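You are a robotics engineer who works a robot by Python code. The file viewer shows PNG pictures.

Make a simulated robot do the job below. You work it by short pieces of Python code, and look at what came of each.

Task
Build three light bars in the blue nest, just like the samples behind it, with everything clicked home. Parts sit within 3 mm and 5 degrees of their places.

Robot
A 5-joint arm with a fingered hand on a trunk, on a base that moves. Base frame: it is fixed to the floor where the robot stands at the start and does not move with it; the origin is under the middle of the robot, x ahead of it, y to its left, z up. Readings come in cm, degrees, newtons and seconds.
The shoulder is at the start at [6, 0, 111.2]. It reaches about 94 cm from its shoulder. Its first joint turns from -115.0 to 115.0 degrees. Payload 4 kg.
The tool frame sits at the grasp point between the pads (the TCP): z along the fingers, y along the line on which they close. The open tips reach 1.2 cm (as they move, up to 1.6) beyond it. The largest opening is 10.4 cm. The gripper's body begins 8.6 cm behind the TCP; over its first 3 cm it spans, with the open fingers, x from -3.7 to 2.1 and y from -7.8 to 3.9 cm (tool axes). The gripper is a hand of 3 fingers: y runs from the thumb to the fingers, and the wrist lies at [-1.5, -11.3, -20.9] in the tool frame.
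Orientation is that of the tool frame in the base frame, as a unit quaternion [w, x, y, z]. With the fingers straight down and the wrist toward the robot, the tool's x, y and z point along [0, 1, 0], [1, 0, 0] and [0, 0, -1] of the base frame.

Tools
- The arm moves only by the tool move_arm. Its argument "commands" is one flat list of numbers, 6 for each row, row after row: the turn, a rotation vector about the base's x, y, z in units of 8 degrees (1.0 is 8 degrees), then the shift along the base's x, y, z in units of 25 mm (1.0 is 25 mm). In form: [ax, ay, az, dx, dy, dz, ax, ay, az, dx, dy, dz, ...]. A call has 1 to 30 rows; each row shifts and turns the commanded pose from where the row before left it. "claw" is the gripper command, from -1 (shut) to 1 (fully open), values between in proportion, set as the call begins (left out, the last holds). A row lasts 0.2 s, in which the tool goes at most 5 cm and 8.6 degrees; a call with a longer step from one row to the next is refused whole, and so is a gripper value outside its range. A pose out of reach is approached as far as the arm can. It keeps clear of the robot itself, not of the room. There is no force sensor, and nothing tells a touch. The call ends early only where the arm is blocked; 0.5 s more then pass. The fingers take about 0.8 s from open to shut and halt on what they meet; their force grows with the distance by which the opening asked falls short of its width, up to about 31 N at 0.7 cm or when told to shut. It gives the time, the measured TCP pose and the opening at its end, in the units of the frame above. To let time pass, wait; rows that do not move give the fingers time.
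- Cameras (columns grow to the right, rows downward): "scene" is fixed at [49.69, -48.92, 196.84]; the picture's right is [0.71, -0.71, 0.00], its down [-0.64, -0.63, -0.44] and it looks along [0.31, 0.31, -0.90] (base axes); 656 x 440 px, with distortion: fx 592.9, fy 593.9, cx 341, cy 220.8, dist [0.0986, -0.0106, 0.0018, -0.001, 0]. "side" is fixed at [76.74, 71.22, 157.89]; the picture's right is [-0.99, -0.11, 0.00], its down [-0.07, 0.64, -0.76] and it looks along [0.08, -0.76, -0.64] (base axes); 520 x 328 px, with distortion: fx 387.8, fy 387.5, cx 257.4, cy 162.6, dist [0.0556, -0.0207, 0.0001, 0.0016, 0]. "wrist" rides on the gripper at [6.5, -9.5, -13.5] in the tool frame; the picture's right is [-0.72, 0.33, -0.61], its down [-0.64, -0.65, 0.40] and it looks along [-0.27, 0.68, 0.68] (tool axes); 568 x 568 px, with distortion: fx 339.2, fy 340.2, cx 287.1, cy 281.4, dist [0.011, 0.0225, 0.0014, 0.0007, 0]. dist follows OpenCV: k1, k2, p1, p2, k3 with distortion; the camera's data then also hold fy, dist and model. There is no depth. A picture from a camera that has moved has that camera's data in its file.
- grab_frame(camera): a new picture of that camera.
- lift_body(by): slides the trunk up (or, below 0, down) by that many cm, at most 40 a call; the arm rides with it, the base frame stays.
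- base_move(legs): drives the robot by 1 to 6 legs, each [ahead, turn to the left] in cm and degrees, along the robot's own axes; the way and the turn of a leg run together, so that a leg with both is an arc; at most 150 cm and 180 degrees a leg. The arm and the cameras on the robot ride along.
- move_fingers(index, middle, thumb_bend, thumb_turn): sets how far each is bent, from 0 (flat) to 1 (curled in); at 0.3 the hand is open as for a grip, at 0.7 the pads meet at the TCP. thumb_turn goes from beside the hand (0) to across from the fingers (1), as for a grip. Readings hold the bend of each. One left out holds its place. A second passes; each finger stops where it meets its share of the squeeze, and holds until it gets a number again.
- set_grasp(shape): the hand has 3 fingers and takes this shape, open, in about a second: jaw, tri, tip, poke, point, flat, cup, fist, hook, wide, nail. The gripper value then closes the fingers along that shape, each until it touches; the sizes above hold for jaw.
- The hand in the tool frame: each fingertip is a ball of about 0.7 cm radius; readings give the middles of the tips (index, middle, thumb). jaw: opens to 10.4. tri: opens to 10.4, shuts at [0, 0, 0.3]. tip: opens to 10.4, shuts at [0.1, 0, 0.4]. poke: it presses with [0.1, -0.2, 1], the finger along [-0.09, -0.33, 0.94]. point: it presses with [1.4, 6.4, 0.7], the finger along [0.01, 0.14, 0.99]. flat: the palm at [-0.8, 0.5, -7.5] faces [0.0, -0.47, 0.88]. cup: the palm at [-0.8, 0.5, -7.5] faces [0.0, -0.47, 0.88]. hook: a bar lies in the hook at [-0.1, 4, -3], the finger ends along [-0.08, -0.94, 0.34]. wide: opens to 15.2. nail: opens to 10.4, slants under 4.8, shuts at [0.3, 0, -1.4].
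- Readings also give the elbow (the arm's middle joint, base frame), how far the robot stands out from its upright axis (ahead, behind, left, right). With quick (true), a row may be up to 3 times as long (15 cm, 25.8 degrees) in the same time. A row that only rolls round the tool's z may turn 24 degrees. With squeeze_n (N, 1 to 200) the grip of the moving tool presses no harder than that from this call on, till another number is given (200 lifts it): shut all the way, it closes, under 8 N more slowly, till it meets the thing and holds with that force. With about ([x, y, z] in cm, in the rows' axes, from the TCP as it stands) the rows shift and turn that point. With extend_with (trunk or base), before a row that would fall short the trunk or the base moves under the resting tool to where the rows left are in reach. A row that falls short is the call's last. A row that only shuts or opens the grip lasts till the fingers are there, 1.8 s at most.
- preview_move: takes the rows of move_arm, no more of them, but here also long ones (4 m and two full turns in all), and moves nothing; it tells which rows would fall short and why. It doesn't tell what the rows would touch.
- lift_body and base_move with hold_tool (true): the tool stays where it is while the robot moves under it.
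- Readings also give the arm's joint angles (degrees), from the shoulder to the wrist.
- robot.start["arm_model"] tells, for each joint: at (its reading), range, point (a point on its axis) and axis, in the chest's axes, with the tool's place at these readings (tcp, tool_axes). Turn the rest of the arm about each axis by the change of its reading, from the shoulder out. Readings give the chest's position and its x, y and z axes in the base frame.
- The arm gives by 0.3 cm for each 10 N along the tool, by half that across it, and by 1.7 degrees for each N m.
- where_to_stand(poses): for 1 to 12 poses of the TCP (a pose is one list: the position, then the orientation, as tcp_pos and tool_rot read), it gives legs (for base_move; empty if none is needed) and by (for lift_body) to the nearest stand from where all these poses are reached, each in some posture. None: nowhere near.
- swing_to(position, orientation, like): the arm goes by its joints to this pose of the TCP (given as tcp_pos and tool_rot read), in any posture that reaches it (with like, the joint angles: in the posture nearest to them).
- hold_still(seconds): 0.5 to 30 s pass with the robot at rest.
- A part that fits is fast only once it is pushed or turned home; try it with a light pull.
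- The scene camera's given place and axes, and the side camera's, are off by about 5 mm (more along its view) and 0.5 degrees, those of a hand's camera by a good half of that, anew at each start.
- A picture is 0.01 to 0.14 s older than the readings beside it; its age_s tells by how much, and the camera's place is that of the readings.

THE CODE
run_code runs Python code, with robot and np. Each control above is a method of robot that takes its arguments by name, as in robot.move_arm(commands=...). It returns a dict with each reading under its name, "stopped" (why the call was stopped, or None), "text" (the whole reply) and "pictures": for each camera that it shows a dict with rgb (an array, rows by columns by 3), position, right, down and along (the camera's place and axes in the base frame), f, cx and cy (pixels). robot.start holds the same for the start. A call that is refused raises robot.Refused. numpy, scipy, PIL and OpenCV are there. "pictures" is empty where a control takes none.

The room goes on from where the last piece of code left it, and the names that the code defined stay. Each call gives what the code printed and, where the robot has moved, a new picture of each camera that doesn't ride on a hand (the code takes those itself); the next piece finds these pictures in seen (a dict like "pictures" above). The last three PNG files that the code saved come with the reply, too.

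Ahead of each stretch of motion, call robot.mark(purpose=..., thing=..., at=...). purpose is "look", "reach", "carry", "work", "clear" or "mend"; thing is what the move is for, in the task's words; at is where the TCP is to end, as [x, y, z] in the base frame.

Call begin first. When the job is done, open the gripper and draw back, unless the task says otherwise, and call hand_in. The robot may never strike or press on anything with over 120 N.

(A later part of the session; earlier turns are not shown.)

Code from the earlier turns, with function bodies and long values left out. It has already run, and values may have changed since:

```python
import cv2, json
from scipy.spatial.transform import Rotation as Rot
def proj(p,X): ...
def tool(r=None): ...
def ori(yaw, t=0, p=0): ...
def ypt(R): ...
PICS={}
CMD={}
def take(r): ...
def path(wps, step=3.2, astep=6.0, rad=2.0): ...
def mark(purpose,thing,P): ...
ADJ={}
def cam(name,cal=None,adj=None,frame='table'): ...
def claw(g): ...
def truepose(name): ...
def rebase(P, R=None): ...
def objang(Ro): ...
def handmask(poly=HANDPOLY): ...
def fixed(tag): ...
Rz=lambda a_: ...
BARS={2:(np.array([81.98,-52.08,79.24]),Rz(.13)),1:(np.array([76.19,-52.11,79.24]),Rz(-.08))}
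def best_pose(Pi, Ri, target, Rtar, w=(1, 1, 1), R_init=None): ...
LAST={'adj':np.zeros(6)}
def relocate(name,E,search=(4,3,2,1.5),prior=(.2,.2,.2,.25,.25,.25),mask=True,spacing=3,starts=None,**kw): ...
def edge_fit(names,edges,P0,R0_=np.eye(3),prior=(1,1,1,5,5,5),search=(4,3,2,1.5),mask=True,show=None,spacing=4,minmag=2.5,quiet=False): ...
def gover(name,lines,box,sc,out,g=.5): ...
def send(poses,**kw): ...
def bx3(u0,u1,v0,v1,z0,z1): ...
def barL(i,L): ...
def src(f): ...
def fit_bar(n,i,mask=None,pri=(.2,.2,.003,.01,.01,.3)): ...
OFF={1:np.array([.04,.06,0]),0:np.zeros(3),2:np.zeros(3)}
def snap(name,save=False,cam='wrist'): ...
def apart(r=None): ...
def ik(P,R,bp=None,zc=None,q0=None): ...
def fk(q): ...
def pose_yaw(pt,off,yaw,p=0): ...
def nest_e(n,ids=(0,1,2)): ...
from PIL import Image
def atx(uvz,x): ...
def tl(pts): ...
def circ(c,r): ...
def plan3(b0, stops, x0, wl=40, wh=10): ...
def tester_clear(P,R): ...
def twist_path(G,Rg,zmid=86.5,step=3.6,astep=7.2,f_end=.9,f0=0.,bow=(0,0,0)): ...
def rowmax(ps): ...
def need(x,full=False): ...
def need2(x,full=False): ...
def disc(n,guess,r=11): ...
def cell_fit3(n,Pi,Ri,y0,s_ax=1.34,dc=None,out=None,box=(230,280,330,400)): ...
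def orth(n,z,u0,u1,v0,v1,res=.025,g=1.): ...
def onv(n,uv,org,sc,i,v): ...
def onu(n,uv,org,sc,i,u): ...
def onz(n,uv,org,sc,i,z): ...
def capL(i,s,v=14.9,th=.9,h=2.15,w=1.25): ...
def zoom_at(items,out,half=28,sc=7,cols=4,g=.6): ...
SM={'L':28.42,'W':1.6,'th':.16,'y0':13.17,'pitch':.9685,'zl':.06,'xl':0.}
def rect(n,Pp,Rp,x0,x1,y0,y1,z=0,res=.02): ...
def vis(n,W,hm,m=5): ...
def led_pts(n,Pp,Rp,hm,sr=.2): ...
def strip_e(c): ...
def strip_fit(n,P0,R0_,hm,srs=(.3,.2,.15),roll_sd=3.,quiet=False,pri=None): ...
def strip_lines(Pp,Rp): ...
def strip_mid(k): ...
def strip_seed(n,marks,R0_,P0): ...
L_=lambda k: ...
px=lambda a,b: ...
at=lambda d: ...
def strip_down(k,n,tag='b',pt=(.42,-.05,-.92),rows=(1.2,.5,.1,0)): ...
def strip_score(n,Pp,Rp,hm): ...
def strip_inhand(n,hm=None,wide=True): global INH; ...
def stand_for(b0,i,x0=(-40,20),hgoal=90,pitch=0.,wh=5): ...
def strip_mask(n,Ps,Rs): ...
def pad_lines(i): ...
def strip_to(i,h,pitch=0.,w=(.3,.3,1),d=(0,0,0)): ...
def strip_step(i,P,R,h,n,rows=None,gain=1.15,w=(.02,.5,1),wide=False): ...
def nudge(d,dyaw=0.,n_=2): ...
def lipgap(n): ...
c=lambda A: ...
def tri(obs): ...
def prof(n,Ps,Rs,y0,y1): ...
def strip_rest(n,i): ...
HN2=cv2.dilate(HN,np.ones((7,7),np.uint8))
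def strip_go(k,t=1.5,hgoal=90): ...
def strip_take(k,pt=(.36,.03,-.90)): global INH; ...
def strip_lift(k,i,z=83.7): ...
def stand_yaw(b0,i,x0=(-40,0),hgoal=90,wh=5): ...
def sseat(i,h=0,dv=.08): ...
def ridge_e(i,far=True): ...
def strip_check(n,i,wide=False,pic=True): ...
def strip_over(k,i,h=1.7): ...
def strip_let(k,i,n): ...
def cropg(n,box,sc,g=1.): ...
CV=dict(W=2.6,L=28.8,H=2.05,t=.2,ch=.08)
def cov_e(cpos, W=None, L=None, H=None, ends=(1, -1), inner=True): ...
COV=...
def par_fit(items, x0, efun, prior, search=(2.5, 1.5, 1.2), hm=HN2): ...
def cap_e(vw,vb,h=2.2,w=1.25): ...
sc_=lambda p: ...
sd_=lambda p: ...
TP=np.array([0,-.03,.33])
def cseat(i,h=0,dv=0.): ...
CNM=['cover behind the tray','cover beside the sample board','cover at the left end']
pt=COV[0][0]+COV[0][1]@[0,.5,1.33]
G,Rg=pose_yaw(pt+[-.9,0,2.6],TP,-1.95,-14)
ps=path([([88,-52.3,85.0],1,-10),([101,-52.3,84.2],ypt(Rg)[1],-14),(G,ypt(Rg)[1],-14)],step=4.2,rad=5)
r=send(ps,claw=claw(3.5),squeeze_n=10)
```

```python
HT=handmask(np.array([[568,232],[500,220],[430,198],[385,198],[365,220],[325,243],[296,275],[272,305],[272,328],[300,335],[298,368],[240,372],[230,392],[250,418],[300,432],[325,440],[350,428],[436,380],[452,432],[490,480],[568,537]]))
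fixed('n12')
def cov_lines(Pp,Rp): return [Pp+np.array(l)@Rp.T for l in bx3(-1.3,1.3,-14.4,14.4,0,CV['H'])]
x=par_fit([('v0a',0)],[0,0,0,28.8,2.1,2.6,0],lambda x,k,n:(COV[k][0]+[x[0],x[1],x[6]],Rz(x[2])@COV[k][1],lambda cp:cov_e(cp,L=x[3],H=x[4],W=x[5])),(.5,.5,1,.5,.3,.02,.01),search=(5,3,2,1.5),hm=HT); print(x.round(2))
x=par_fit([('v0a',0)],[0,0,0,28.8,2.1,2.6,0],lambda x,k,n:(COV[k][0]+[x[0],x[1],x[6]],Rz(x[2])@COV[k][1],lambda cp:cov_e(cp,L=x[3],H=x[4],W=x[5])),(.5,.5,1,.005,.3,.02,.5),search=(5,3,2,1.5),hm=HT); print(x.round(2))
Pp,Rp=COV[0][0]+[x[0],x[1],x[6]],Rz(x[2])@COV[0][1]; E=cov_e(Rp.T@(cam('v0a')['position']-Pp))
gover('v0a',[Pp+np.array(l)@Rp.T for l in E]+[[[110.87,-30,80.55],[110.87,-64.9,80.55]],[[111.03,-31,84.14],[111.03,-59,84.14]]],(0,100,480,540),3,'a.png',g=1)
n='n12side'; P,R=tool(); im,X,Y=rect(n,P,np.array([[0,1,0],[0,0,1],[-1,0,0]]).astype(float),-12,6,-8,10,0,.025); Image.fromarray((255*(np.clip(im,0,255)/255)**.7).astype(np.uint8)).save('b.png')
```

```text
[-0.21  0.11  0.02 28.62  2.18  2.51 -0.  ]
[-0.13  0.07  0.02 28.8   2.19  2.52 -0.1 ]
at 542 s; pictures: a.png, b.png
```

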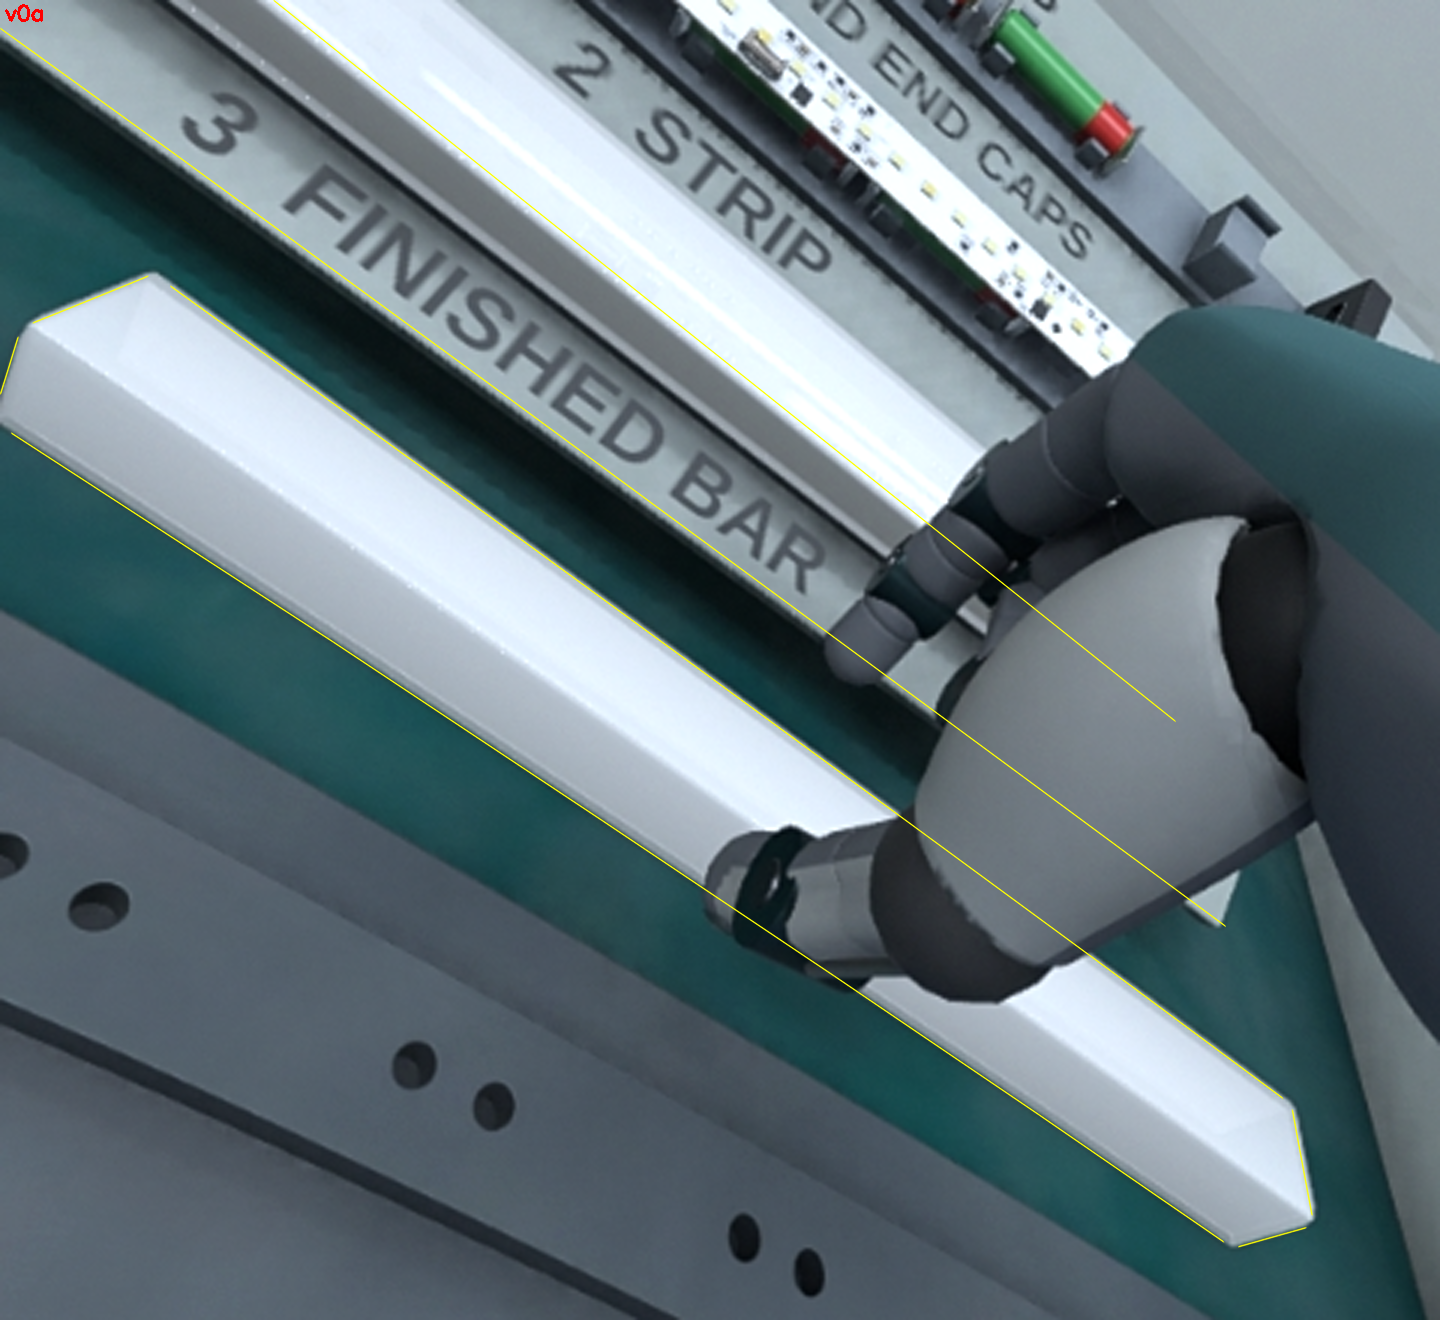

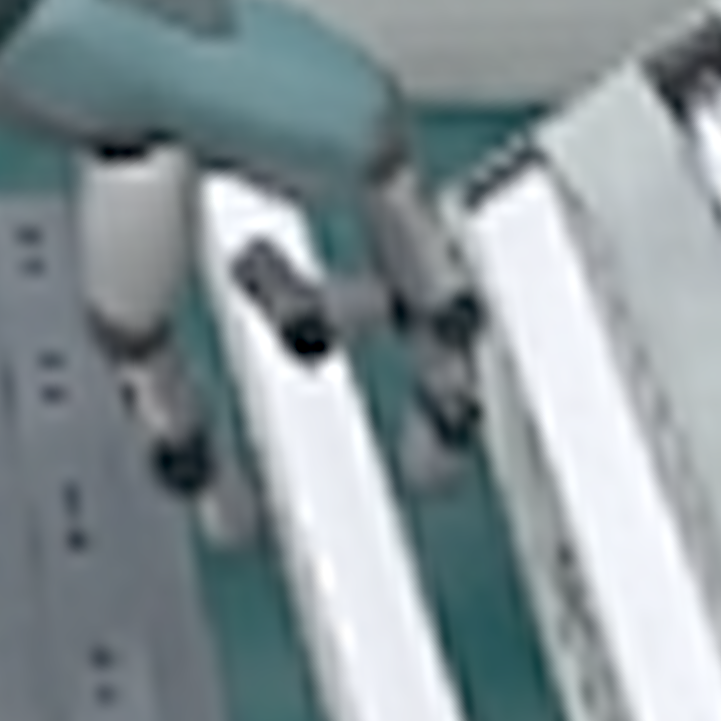

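```python
P,R=tool(); rebase(P,R)
Pc0,Rc0=COV[0][0]+[-.17,.08,0],Rz(-1.93)
pt=Pc0+Rc0@[0,.5,1.36]
G,Rg=pose_yaw(pt+[-.03,0,0],TP,-1.93,-12); print(G,ypt(Rg))
ps=path([(G+[-.08,0,1.5],ypt(Rg)[1],-14),(G+[0,0,.6],ypt(Rg)[1],-13),(G,ypt(Rg)[1],-12)],step=.9,rad=.6); print(len(ps),rowmax(ps))
r=send(ps,claw=claw(3.3)); snap('v0b'); print(r['fingertips'])
x=par_fit([('v0b',0)],[0,0,0,28.8,2.18,2.52,0],lambda x,k,n:(Pc0+[x[0],x[1],x[6]],Rz(x[2])@Rc0,lambda cp:cov_e(cp,L=x[3],H=x[4],W=x[5])),(.5,.5,1,.005,.3,.02,.05),search=(5,3,2,1.5),hm=HT); print(x.round(2))
P,R=tool(); print('balls',(P+np.array(r['fingertips'])@R.T-Pc0).round(2).tolist())
Image.fromarray(cropg('v0b',(0,100,500,560),2)).save('a.png')
```

```text
[106.86 -52.24  79.64] [ -1.93   3.12 -12.  ]
5 (np.float64(0.93), np.float64(0.7))
t=543.4 P=[106.91 -52.54  79.7 ] ypt=[ -2.    3.1 -12.7] err=[ 0.06 -0.3   0.06] gap=3.38 base=[ 30.22 -61.03  90.25] zc=111.19 stop=None
[[0.09, 2.42, 0.35], [-0.85, -0.4, -4.7], [-0.04, -2.41, 0.32]]
[ 0.03 -0.04  0.03 28.8   2.18  2.51 -0.01]
balls [[2.44, 0.18, 1.95], [-1.46, -0.86, 6.19], [-2.27, 0.27, 0.91]]
at 543 s; pictures: scene, side, a.png
```

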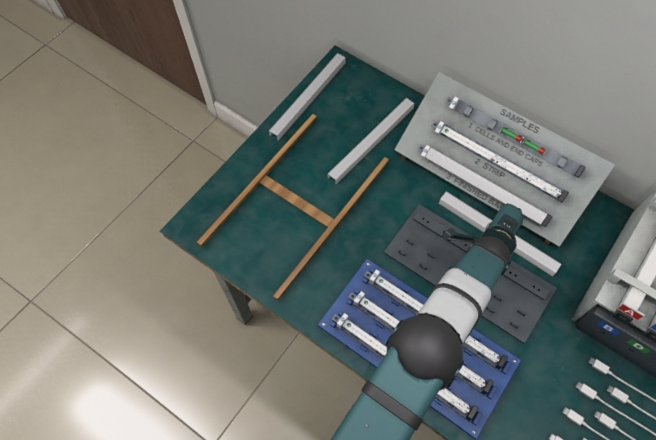

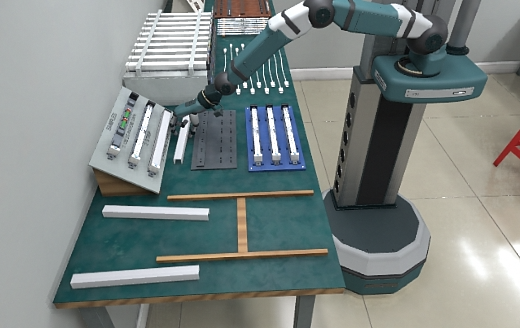

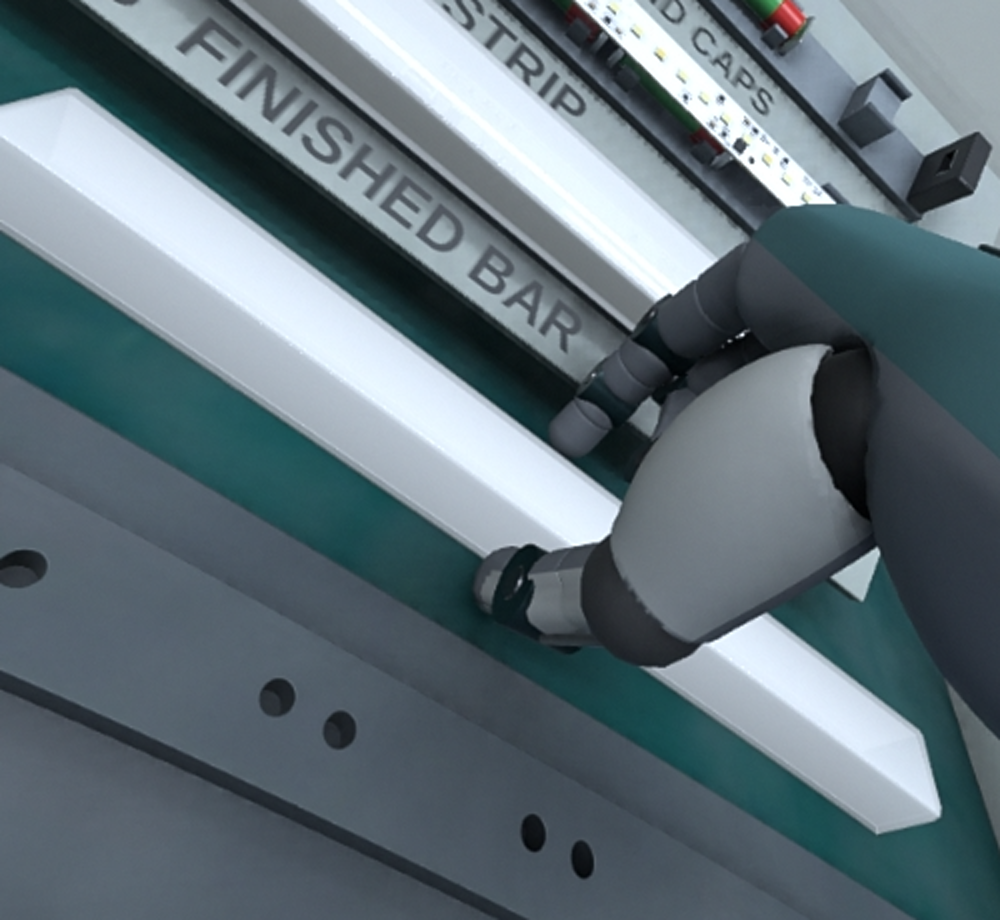

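```python
e=ypt(CMD['R']); G=CMD['P']+[.02,0,-.14]; Rg=ori(e[0],e[1],-10.7)
r=send([(G,Rg)]); r=send([(G,Rg)]*2,claw=-1,squeeze_n=9); snap('v0g'); P,R=tool(); print('balls',(P+np.array(r['fingertips'])@R.T-Pc0).round(2).tolist(),apart())
def cov_fit(n,P0,R0_,hm=None,pri=(.5,.5,.5,3,6,3),search=(5,3,2,1.5),quiet=False):
    x=par_fit([(n,0)],np.zeros(6),lambda x,k,n:(P0+x[:3]+R0_@[0,0,1.2]-R0_@Rot.from_rotvec(x[3:],degrees=True).as_matrix()@[0,0,1.2],R0_@Rot.from_rotvec(x[3:],degrees=True).as_matrix(),lambda cp:cov_e(cp,H=2.18,W=2.52)+cov_in(cp)),pri,search=search,hm=HT if hm is None else hm)
    Rp=R0_@Rot.from_rotvec(x[3:],degrees=True).as_matrix(); Pp=P0+x[:3]+(R0_-Rp)@[0,0,1.2]
    if not quiet: print(n,'cover',Pp.round(2),objang(Rp).round(2))
    return Pp,Rp
def cov_in(cp):
    s=-1 if cp[0]<0 else 1
    return [[[s*1.24,-13.8,2.1],[s*1.24,13.8,2.1]]] if abs(cp[0])>1.5 else []
for n in ('v0a','v0b','v0g'): Pp,Rp=cov_fit(n,Pc0,Rc0)
Image.fromarray(cropg('v0g',(0,100,500,560),2)).save('a.png')
```

```text
t=544.0 P=[106.92 -52.48  79.73] ypt=[ -2.3   3.3 -11. ] err=[ 0.05 -0.24  0.23] gap=3.5 base=[ 30.21 -61.04  90.24] zc=111.18 stop=None
t=545.7 P=[106.88 -52.42  79.73] ypt=[ -2.3   3.3 -11. ] err=[ 0.01 -0.18  0.23] gap=2.29 base=[ 30.22 -61.03  90.25] zc=111.18 stop=None
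balls [[1.71, 0.31, 1.72], [-1.56, -0.85, 6.87], [-1.81, 0.41, 1.11]] 3.57
v0a cover [106.92 -52.76  77.88] [-1.78  0.19  0.77]
v0b cover [106.93 -52.76  77.94] [-1.91  0.    0.62]
v0g cover [107.1  -52.76  78.04] [-2.13  0.   -0.54]
at 546 s; pictures: scene, side, a.png
```

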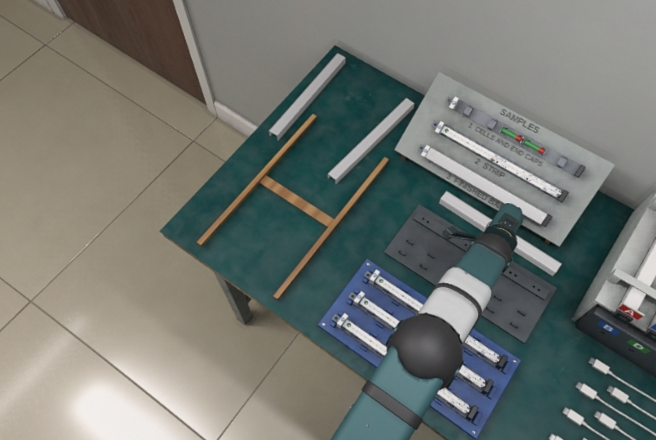

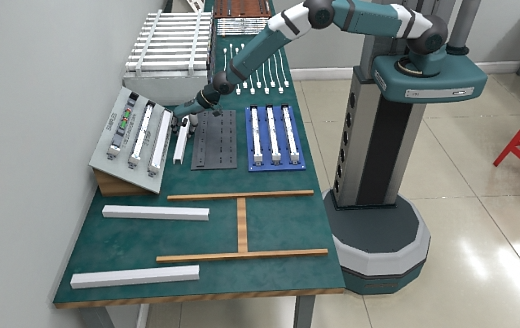

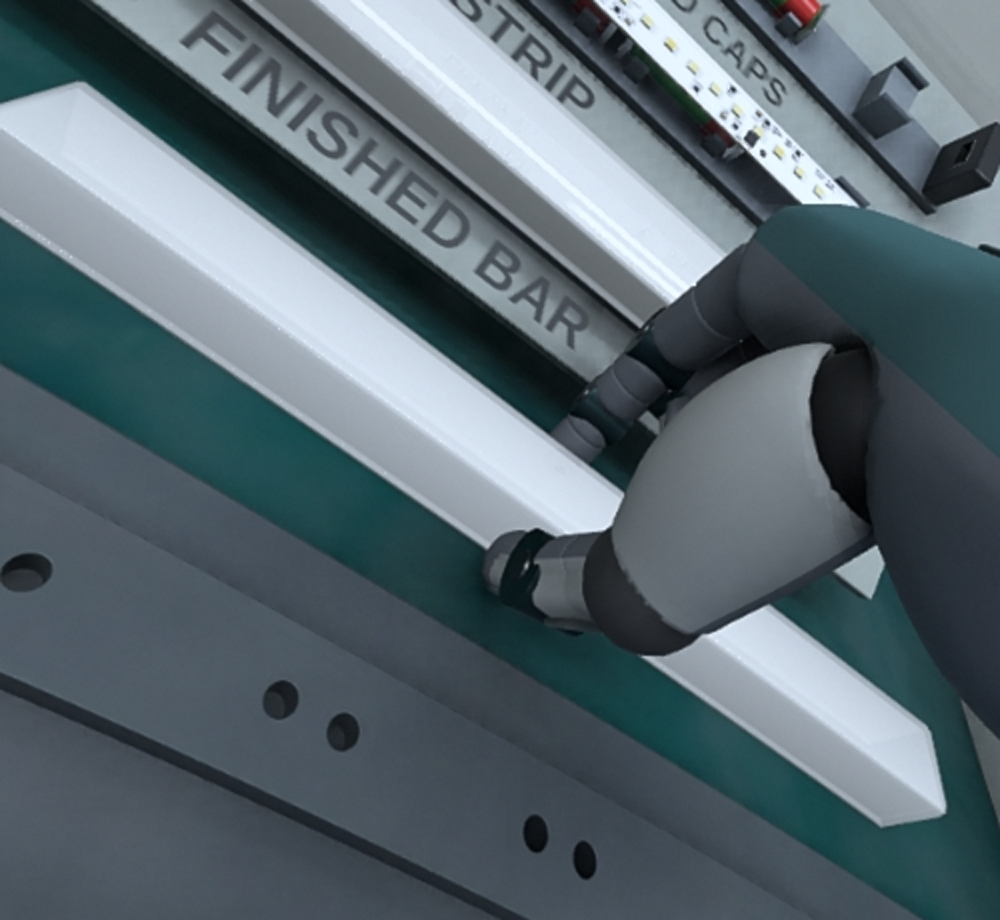

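```python
P,R=truepose('v0g'); Pp,Rp=cov_fit('v0g',Pc0,Rc0); INH=(R.T@(Pp-P),R.T@Rp); print(INH[0])
rebase(CMD['P']+[0,-.1,.1])
G,Rg=best_pose(INH[0],INH[1],cseat(2,3.1),BARS[2][1],w=(1,1,5)); e=ypt(Rg)
mark('carry',CNM[0],G-[0,0,3.1])
P0=CMD['P']; e0=ypt(CMD['R'])
ps=path([(P0+[-.35,0,1.6],e0[1],e0[2]),(P0+[-4,0,5.0],e0[1],e0[2]),(G+[3,0,.8],e[1],e[2]),(G,e[1],e[2])],step=3.0,rad=2.5); ps=[(P0+[-.05,0,.5],CMD['R'])]+ps; print(len(ps),rowmax(ps))
r=send(ps); snap('v0o'); Image.fromarray(cropg('v0o',(0,0,568,568),2)).save('a.png'); print(r['fingertips'])
```

```text
v0g cover [107.1  -52.76  78.04] [-2.13  0.   -0.54]
[-0.36 -0.16  1.57]
left over [-1.02 -0.02 -0.04] tool [ -0.2    2.22 -10.58]
12 (np.float64(0.32), np.float64(2.73))
t=548.6 P=[ 82.01 -51.87  84.16] ypt=[ -0.6   2.4 -10.9] err=[ 0.04 -0.18  0.05] gap=2.28 base=[ 30.22 -61.03  90.25] zc=111.18 stop=None
[[0.08, 1.69, 0.4], [-0.86, -0.31, -5.8], [0.0, -1.88, 0.32]]
at 549 s; pictures: scene, side, a.png
```

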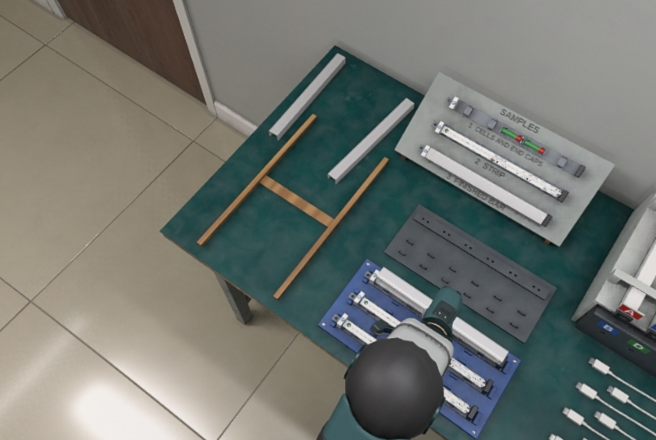

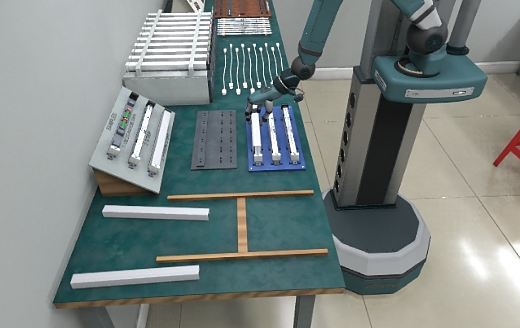

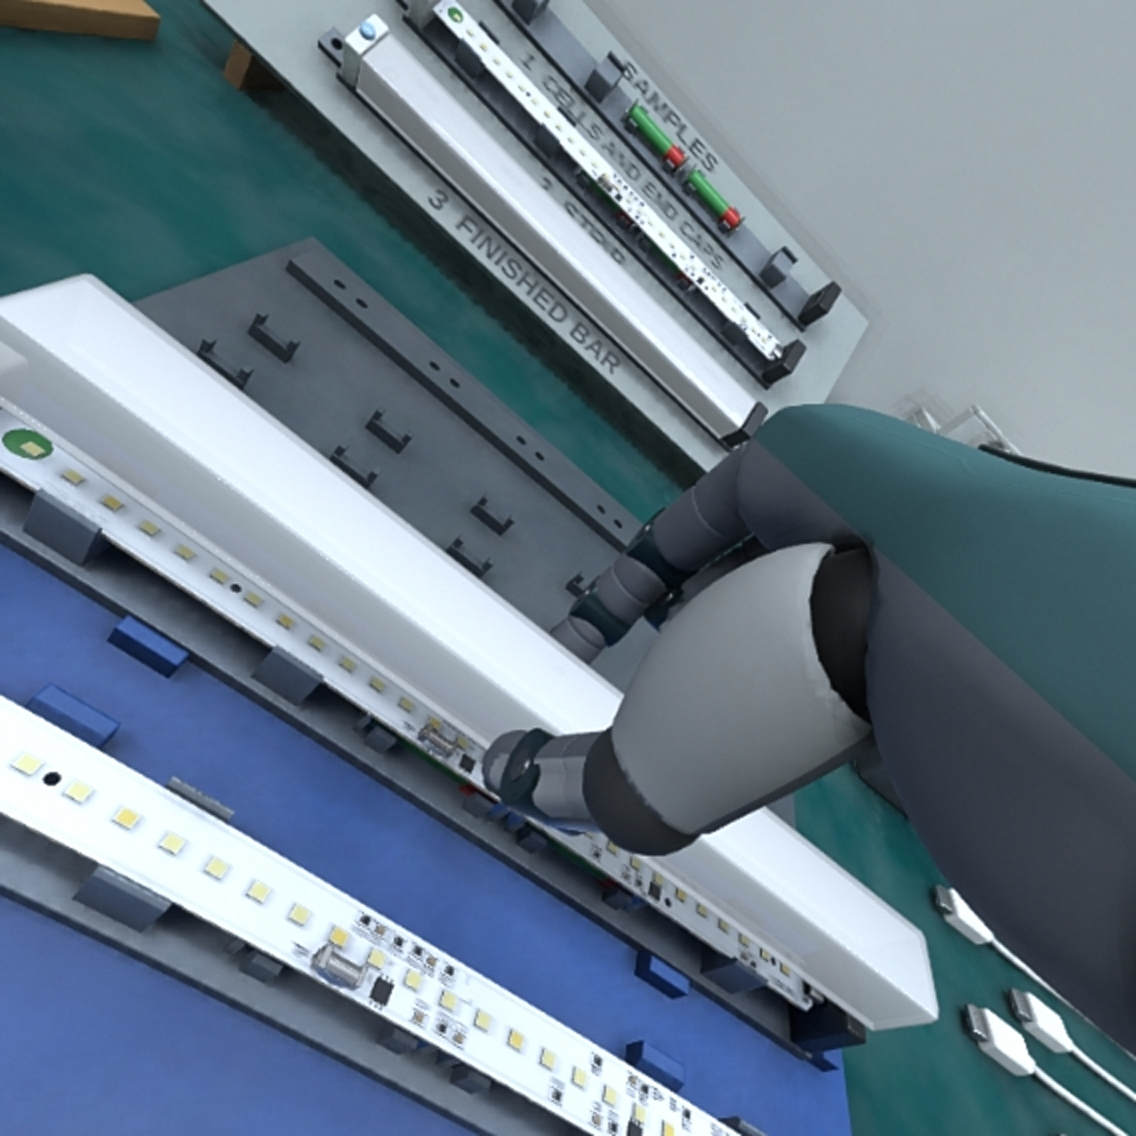

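```python
def cov_mask(n,Pp,Rp,d=7):
    m=np.zeros((568,568),np.uint8); q=cam(n)
    for y0 in np.arange(-14.4,14.3,1.6):
        W=np.array([[x,y,z] for x in (-1.3,1.3) for y in (y0,y0+1.6) for z in (0,2.15)]); W=Pp+W@Rp.T
        if ((W-q['position'])@q['along']).min()<1.5: continue
        cv2.fillConvexPoly(m,cv2.convexHull(np.round(proj(q,W)).astype(np.int32)),1)
    return cv2.dilate(m,np.ones((d,d),np.uint8))
COVERED=set()
def pad_e(i,top=True):
    L=[]
    for v in (11.5,5.5,-11):
        L+=[[[-1.04,v+.7,1.35],[-1.04,v+.7,.05]],[[-1.04,v-.7,1.35],[-1.04,v-.7,.05]]]
    return barL(i,L)
def cov_inhand(n,**kw):
    global INH
    P,R=truepose(n); Pp,Rp=cov_fit(n,P+R@INH[0],R@INH[1],**kw); INH=(R.T@(Pp-P),R.T@Rp); print('  in tool',INH[0].round(2),'rel',objang(ori(0,0,0)@INH[1]).round(2),'apart',apart(PICS[n]['state']).round(2)); return Pp,Rp
def cov_rel(i,Ps,Rs):
    rel=lambda y:(BARS[i][1].T@(Ps+Rs@[0,y,0]-cseat(i))-[0,y,0]).round(2)
    print('cover - seat at +11.5',rel(11.5),' 0',rel(0),' -11',rel(-11),'angles',objang(BARS[i][1].T@Rs).round(2))
def cov_check(n,i,pic=True,**kw):
    ADJ[n]=np.zeros(6); Ps,Rs=cov_inhand(n,**kw); hm=cv2.dilate(HT,np.ones((5,5),np.uint8))|cov_mask(n,Ps,Rs)
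    for j in range(3): hm=hm|(cov_mask(n,cseat(j),BARS[j][1]) if j in COVERED else strip_mask(n,sseat(j),BARS[j][1]))
    LAST['adj']=LAST['adj']*[1,1,1,0,0,0]
    P,R=relocate(n,nest_e(n)+sum([ridge_e(j,False) for j in range(3)],[]),mask=hm,spacing=2,prior=(.2,.2,.2,.08,.08,.1)); Ps,Rs=P+R@INH[0],R@INH[1]
    Pb,Rb=fit_bar(n,i,mask=hm); print('bar',(Pb-BARS[i][0]).round(2),(objang(Rb)[0]-objang(BARS[i][1])[0]).round(2),'OFF',OFF[i]); cov_rel(i,Ps,Rs); CMK[n]=hm
    if pic:
        cp=Rs.T@(cam(n)['position']-Ps); gover(n,pad_lines(i)+[Ps+np.array(l)@Rs.T for l in cov_e(cp,H=2.18,W=2.52)+cov_in(cp)],(0,110,490,560),3,'a.png',g=.9)
    return P,R
CMK={}
LAST['adj']=np.zeros(6); P,R=cov_check('v0o',2)
for j in (1,2):
    try: Pq,Rq=strip_fit('v0o',sseat(j),BARS[j][1],HT|cov_mask('v0o',P+R@INH[0],R@INH[1],3)); print(Pq-sseat(j))
    except Exception as e: print(e)
```

```text
v0o cover [ 82.19 -52.11  82.52] [-0.97 -0.03 -1.52]
  in tool [-0.33 -0.13  1.62] rel [ 0.14 -2.47  9.5 ] apart 3.57
reloc [ 0.05  0.    0.05 -0.05  0.   -0.06] score [20.8 20.8 20.7]
bar [-0.    0.04 -0.  ] 0.0 OFF [0.01 0.06 0.  ]
cover - seat at +11.5 [ 0.34 -0.12  3.14]  0 [ 0.13 -0.12  3.15]  -11 [-0.07 -0.11  3.17] angles [-1.05 -0.08 -1.52]
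v0o strip [ 76.24 -51.82  80.85] [-0.16  0.02  0.96] LEDs 15 (np.int64(5), np.int64(21)) med px 0.02 sd [0.   0.   0.01 0.08 0.64 0.03]
[-0.08  0.18  0.12]
operands could not be broadcast together with shapes (0,2) (0,)
at 549 s; pictures: a.png
```

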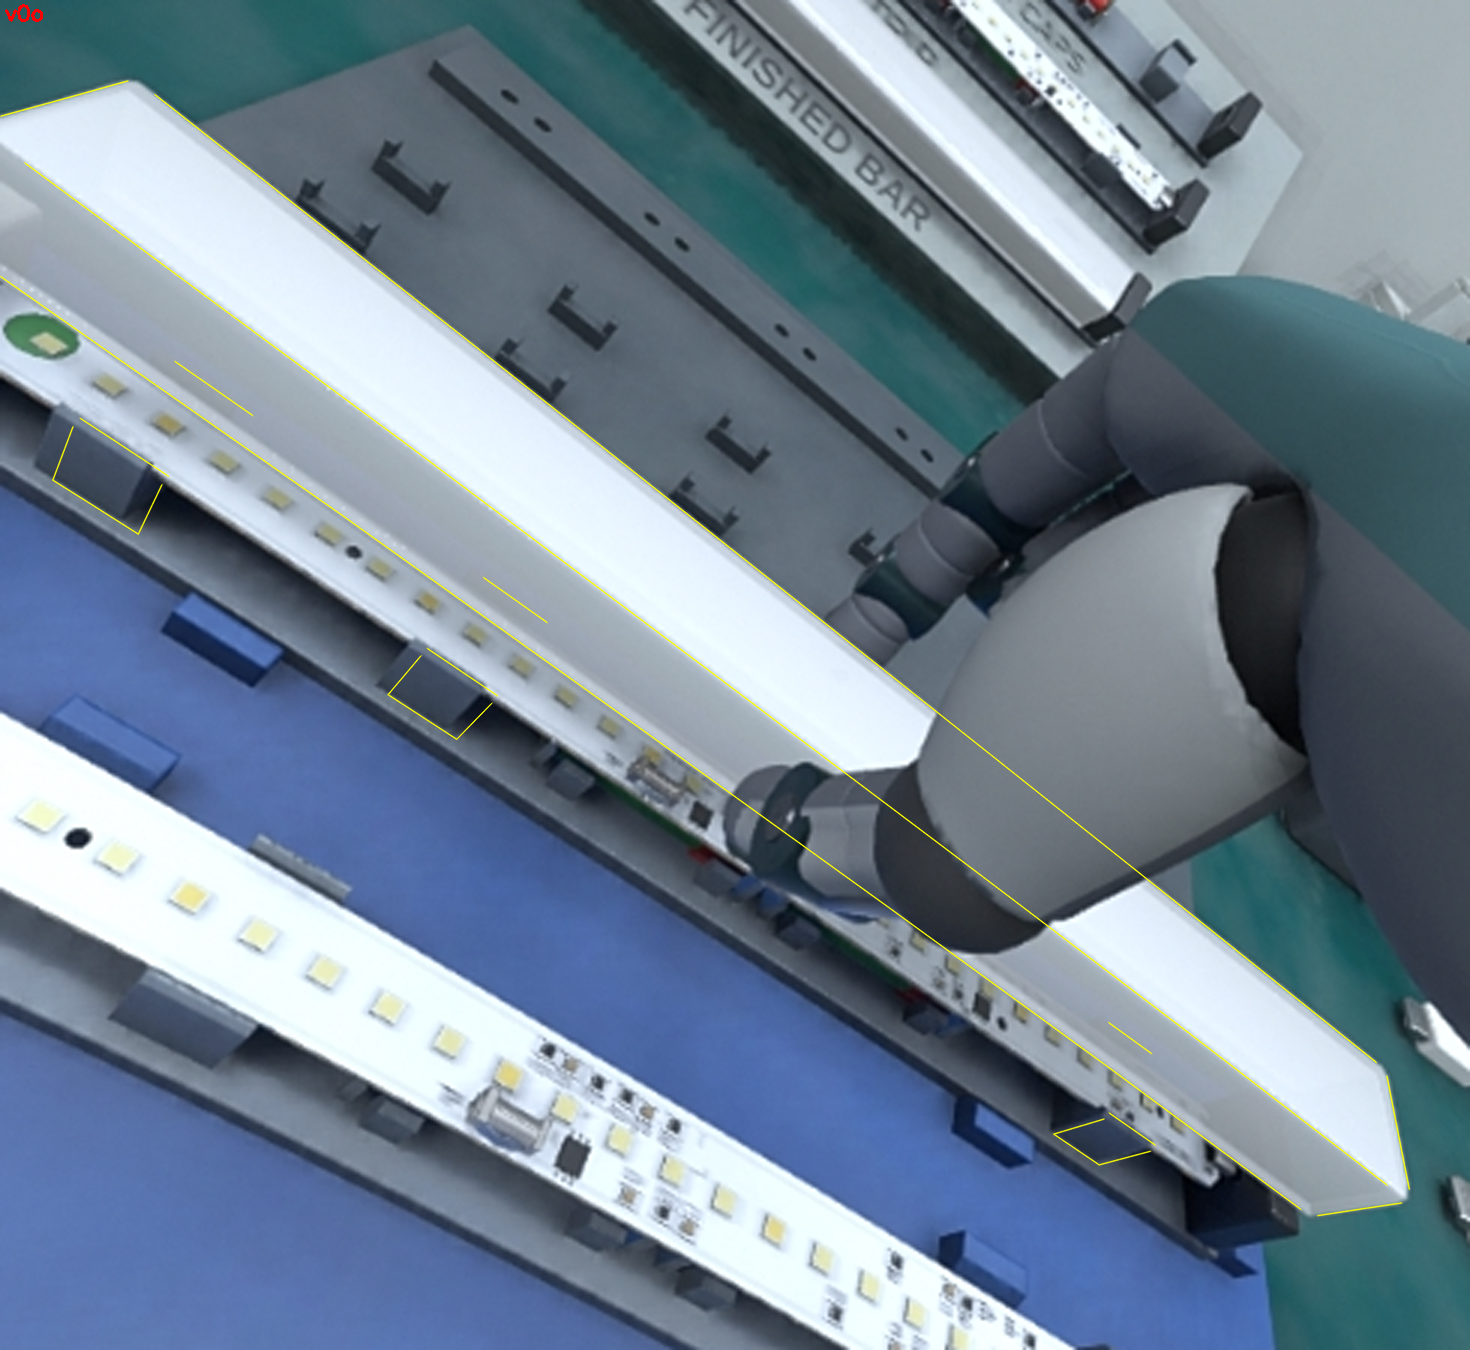

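```python
STP={}
for n,i in (('t0y',2),('t1y',1),('t2y',0),('t1y',2),('t2y',1),('t2y',2)):
    Pq,Rq=strip_fit(n,sseat(i),BARS[i][1],HN2,quiet=True); print(n,i,(Pq-sseat(i)).round(2),objang(Rq).round(2))
    # bar relative to this strip, same picture
    E=[[[-1.04,v+s*.7,1.35],[-1.04,v+s*.7,.05]] for v in (11.5,5.5,-11) for s in (1,-1)]+[[[-1.04,v+.6,0],[-1.04,v-.6,0]] for v in (11.5,5.5,-11)]+[[[.97,v-.6,1.55],[.97,v+.6,1.55]] for v in (11.5,5.5,-11)]+[[[-.92,v-.6,1.55],[-.92,v+.6,1.55]] for v in (11.5,5.5,-11)]
    e=objang(Rq); Rl=Rz(e[0])@Rot.from_euler('x',e[1],degrees=True).as_matrix()
    Pb,Rb=edge_fit(n,E,Pq-Rl@[0,.08,1.31],Rl,prior=(.2,.3,.003,.01,.01,.3),mask=HN2,spacing=1,search=(3,2,1.5),quiet=True); print('    strip in bar',(Rb.T@(Pq-Pb)).round(3),(objang(Rq)[0]-objang(Rb)[0]).round(2),' bar',(Pb-BARS[i][0]).round(2))
    if i not in STP: STP[i]=(Rb.T@(Pq-Pb),objang(Rq)[0]-objang(Rb)[0])
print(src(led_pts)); print(SM)
```

```text
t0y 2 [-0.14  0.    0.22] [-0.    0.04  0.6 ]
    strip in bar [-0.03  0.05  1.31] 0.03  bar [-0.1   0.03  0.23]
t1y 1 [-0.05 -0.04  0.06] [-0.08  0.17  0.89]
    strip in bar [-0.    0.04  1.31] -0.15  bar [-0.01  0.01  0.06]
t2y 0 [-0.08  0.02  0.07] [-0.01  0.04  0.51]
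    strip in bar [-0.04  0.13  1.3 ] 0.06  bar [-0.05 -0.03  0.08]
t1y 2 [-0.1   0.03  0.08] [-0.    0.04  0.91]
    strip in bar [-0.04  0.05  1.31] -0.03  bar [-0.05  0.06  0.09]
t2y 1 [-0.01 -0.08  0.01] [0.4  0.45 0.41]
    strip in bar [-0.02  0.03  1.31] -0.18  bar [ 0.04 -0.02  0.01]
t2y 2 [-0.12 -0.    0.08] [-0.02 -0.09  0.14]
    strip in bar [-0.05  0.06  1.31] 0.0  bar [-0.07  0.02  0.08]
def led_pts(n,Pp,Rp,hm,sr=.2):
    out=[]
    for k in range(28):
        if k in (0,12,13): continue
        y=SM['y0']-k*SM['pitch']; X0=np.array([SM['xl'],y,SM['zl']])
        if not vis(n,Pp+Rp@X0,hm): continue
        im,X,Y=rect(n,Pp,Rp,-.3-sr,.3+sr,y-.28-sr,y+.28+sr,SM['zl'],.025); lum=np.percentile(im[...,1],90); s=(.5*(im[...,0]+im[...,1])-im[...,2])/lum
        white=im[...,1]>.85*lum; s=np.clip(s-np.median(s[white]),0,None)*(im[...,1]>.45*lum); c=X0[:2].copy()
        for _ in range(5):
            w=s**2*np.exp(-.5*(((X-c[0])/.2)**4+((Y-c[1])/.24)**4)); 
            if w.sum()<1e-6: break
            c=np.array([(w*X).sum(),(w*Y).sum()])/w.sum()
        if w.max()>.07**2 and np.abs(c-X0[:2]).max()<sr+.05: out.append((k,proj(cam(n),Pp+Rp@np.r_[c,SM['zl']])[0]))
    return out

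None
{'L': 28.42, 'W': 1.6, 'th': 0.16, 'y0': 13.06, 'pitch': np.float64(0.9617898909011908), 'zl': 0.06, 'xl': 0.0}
at 549 s; pictures: none, as the robot has not moved
```

```python
STP={2:np.array([-.03,.05,1.31]),1:np.array([-.01,.04,1.31]),0:np.array([-.03,.13,1.31])}; STY={2:0.,1:-.15,0:.06}
PADE=[[[-1.04,v+s*.7,1.3],[-1.04,v+s*.7,.05]] for v in (11.5,5.5,-11) for s in (1,-1)]+[[[-1.04,v+.6,0],[-1.04,v-.6,0]] for v in (11.5,5.5,-11)]*2+[[[-1.3,v0,0],[-1.3,v1,0]] for v0,v1 in ((14,10),(7,0),(0,-7),(-10,-14))]
def leds(n,j,hm,d0=(0,0,0)):
    Pq,Rq=strip_fit(n,BARS[j][0]+OFF[j]*[1,0,0]+STP[j]+d0,BARS[j][1],hm,srs=(.3,.2,.15)); e=objang(Rq); Rb=Rz(e[0]-STY[j])@Rot.from_euler('x',e[1],degrees=True).as_matrix(); Pb=Pq-Rb@STP[j]; print('   bar',j,'by LEDs',(Pb-BARS[j][0]).round(2),objang(Rb).round(2)); return Pb,Rb
def rel_bar(Pb,Rb,Ps,Rs,tag=''):
    rel=lambda y:(Rb.T@(Ps+Rs@[0,y,0]-Pb)-[0,y,0]).round(2)
    print(tag,'cover in bar: +11.5',rel(11.5),' 0',rel(0),' -11',rel(-11),'angles',objang(Rb.T@Rs).round(2))
n='v0o'; ADJ[n]=np.zeros(6); Ps,Rs=cov_inhand(n); hm=HT|cov_mask(n,Ps-[0,0,-.25],Rs,1)
Pb1,Rb1=leds(n,1,hm,(-.1,.2,.1))
Pb,Rb=leds(n,2,HT,(-.1,.2,.1)); rel_bar(Pb,Rb,Ps,Rs,'LED')
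Pe,Re=edge_fit(n,PADE,Pb,Rb,prior=(.2,.3,.2,.3,.01,.3),mask=hm,spacing=1,search=(2,1.5)); rel_bar(Pe,Re,Ps,Rs,'pads')
cp=Rs.T@(cam(n)['position']-Ps); gover(n,[Pe+np.array(l)@Re.T for l in PADE+cap_e(14.5,-14.6)]+[Ps+np.array(l)@Rs.T for l in cov_e(cp,H=2.18,W=2.52)+cov_in(cp)],(0,110,490,560),3,'a.png',g=.9)
```

```text
v0o cover [ 82.19 -52.11  82.52] [-0.97 -0.03 -1.52]
  in tool [-0.33 -0.13  1.62] rel [ 0.14 -2.47  9.5 ] apart 3.57
v0o strip [ 76.2  -51.82  80.8 ] [-0.11  0.07  0.96] LEDs 15 (np.int64(5), np.int64(21)) med px 0.02 sd [0.   0.   0.01 0.08 0.64 0.03]
   bar 1 by LEDs [-0.07  0.22  0.07] [0.04 0.07 0.  ]
v0o strip [ 81.94 -51.72  80.78] [0.03 0.06 3.66] LEDs 17 (np.int64(1), np.int64(27)) med px 0.03 sd [0.   0.   0.01 0.04 1.03 0.03]
   bar 2 by LEDs [-0.12  0.28  0.05] [0.03 0.06 0.  ]
LED cover in bar: +11.5 [ 0.41 -0.33  3.03]  0 [ 0.21 -0.33  3.05]  -11 [ 0.02 -0.33  3.07] angles [-0.99 -0.09 -1.52]
fit [ 81.95 -51.78  79.51] angles [ 0.09  0.11 -0.  ] n 573 med 0.12 sd [0.01 0.   0.01 0.06 0.01 0.04]
pads cover in bar: +11.5 [ 0.45 -0.32  2.98]  0 [ 0.23 -0.32  3.01]  -11 [ 0.03 -0.32  3.04] angles [-1.06 -0.14 -1.52]
at 549 s; pictures: a.png
```

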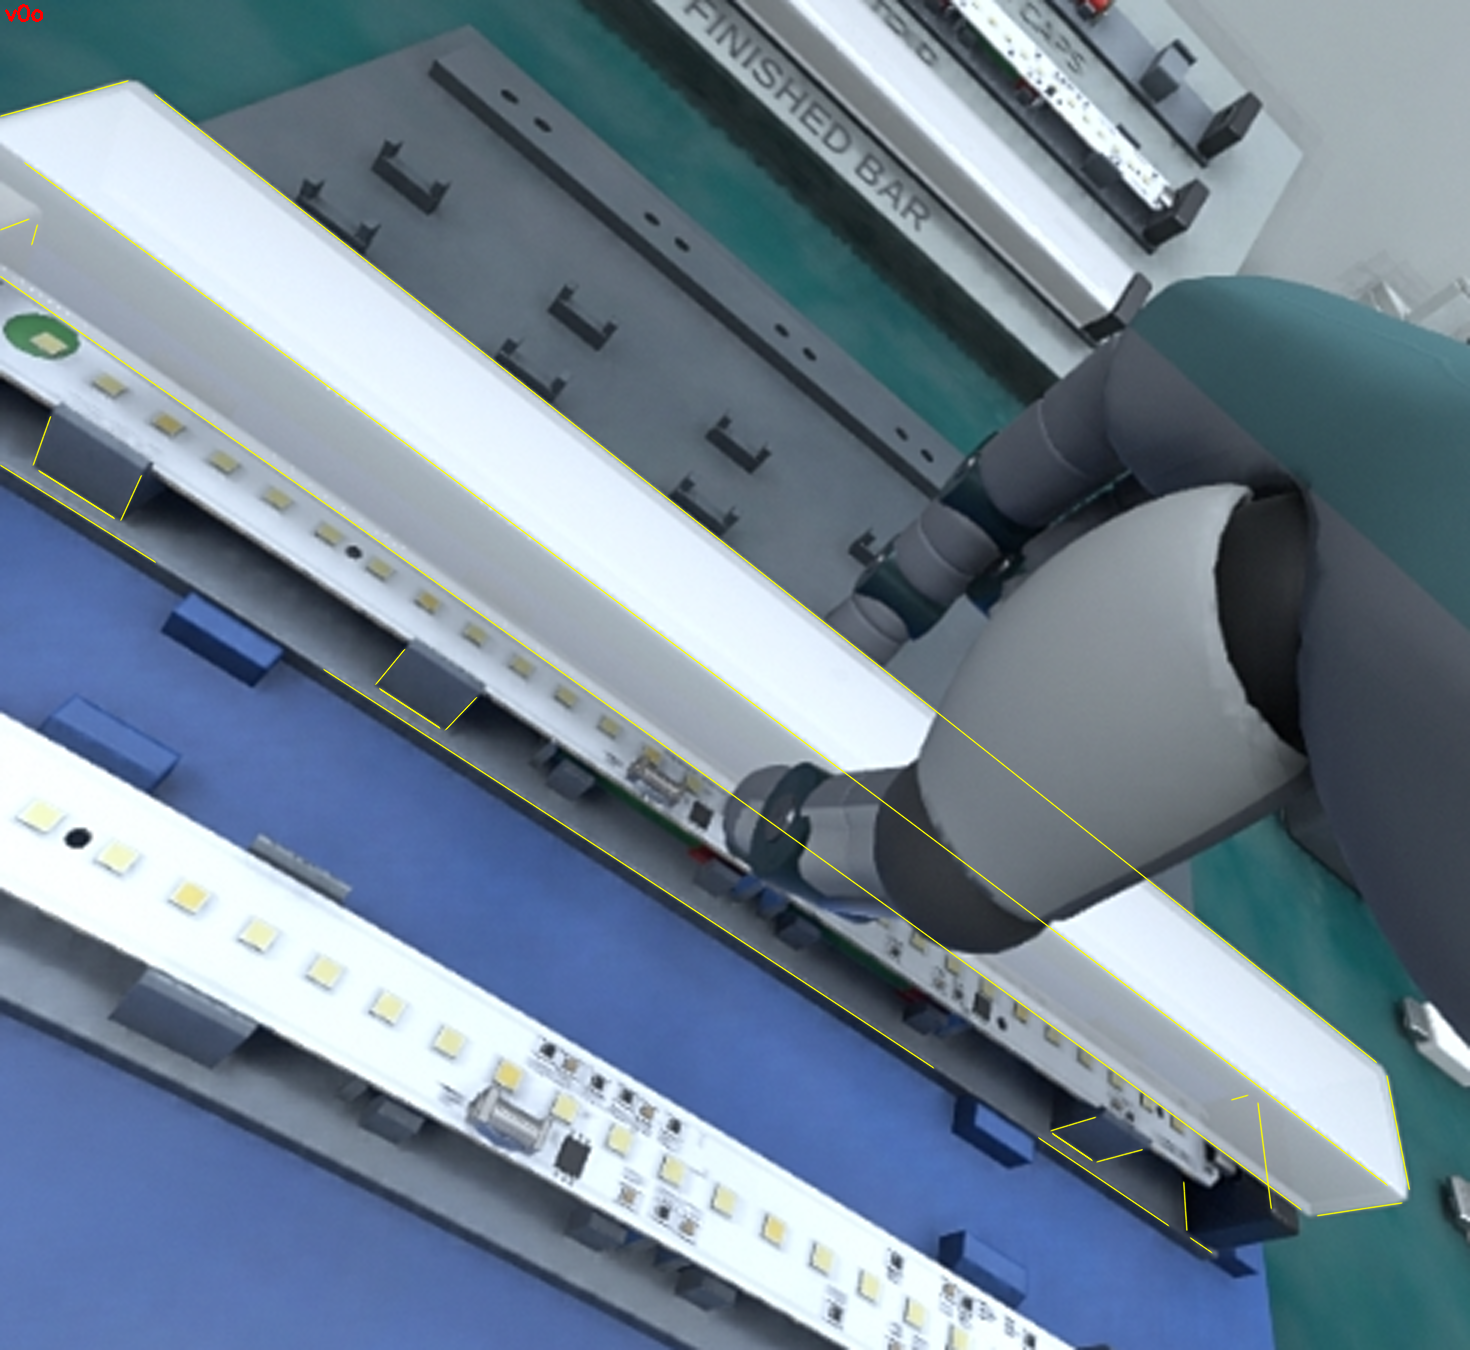

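```python
def cov_meas(n,i,pic=True,hmx=None):
    ADJ[n]=np.zeros(6); Ps,Rs=cov_inhand(n); hm=HT|cov_mask(n,Ps,Rs,3)
    d0=LASTB.get(i,np.zeros(3))
    try:
        Pb,Rb=leds(n,i,hm,d0); rel_bar(Pb,Rb,Ps,Rs,'LED')
    except Exception as e:
        Pb,Rb=BARS[i][0]+d0,BARS[i][1]
        if i>0 and i-1 not in COVERED:
            P1,R1=leds(n,i-1,hm,d0); Pb,Rb=P1+R1@(BARS[i][0]-BARS[i-1][0]+[-.04,.04,0]),R1; rel_bar(Pb,Rb,Ps,Rs,'neighbour')
    Pe,Re=edge_fit(n,PADE,Pb,Rb,prior=(.2,.3,.2,.3,.01,.3),mask=hm,spacing=1,search=(2.5,1.5)); rel_bar(Pe,Re,Ps,Rs,'pads'); LASTB[i]=Pe-BARS[i][0]
    cp=Rs.T@(cam(n)['position']-Ps)
    if pic: gover(n,[Pe+np.array(l)@Re.T for l in PADE[:9]+cap_e(14.5,-14.6)]+[Ps+np.array(l)@Rs.T for l in cov_e(cp,H=2.18,W=2.52)],(0,110,490,560),3,'a.png',g=.9)
    return Pe,Re,Ps,Rs
LASTB={2:np.array([-.12,.28,.07])}
ps=nudge([-.22,.3,-.45],1.0,2); print(ypt(ps[-1][1]),ypt(CMD['R']))
r=send(ps); snap('v0p'); o=cov_meas('v0p',2)
```

```text
[  0.8    1.56 -10.58] [ -0.2    2.22 -10.58]
t=549.3 P=[ 81.74 -51.7   83.64] ypt=[  0.5   1.7 -11.1] err=[-0.01 -0.3  -0.02] gap=2.28 base=[ 30.35 -61.11  90.25] zc=111.24 stop=None
v0p cover [ 81.97 -51.97  81.97] [ 0.2  -0.98 -1.41]
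  in tool [-0.33 -0.13  1.62] rel [ 0.15 -2.57  9.68] apart 3.57
v0p strip [ 76.16 -51.89  80.76] [-0.08  0.14  0.95] LEDs 15 (np.int64(5), np.int64(21)) med px 0.01 sd [0.   0.   0.01 0.07 0.61 0.03]
   bar 1 by LEDs [-0.11  0.15  0.03] [ 0.07  0.14 -0.  ]
neighbour cover in bar: +11.5 [ 0.   -0.12  2.29]  0 [ 0.03 -0.11  2.52]  -11 [ 0.06 -0.11  2.73] angles [ 0.14 -1.12 -1.41]
fit [ 81.92 -51.84  79.47] angles [ 0.1   0.12 -0.  ] n 586 med 0.14 sd [0.01 0.   0.01 0.06 0.01 0.04]
pads cover in bar: +11.5 [ 0.03 -0.13  2.29]  0 [ 0.05 -0.12  2.51]  -11 [ 0.07 -0.12  2.72] angles [ 0.11 -1.1  -1.41]
at 549 s; pictures: scene, side, a.png
```

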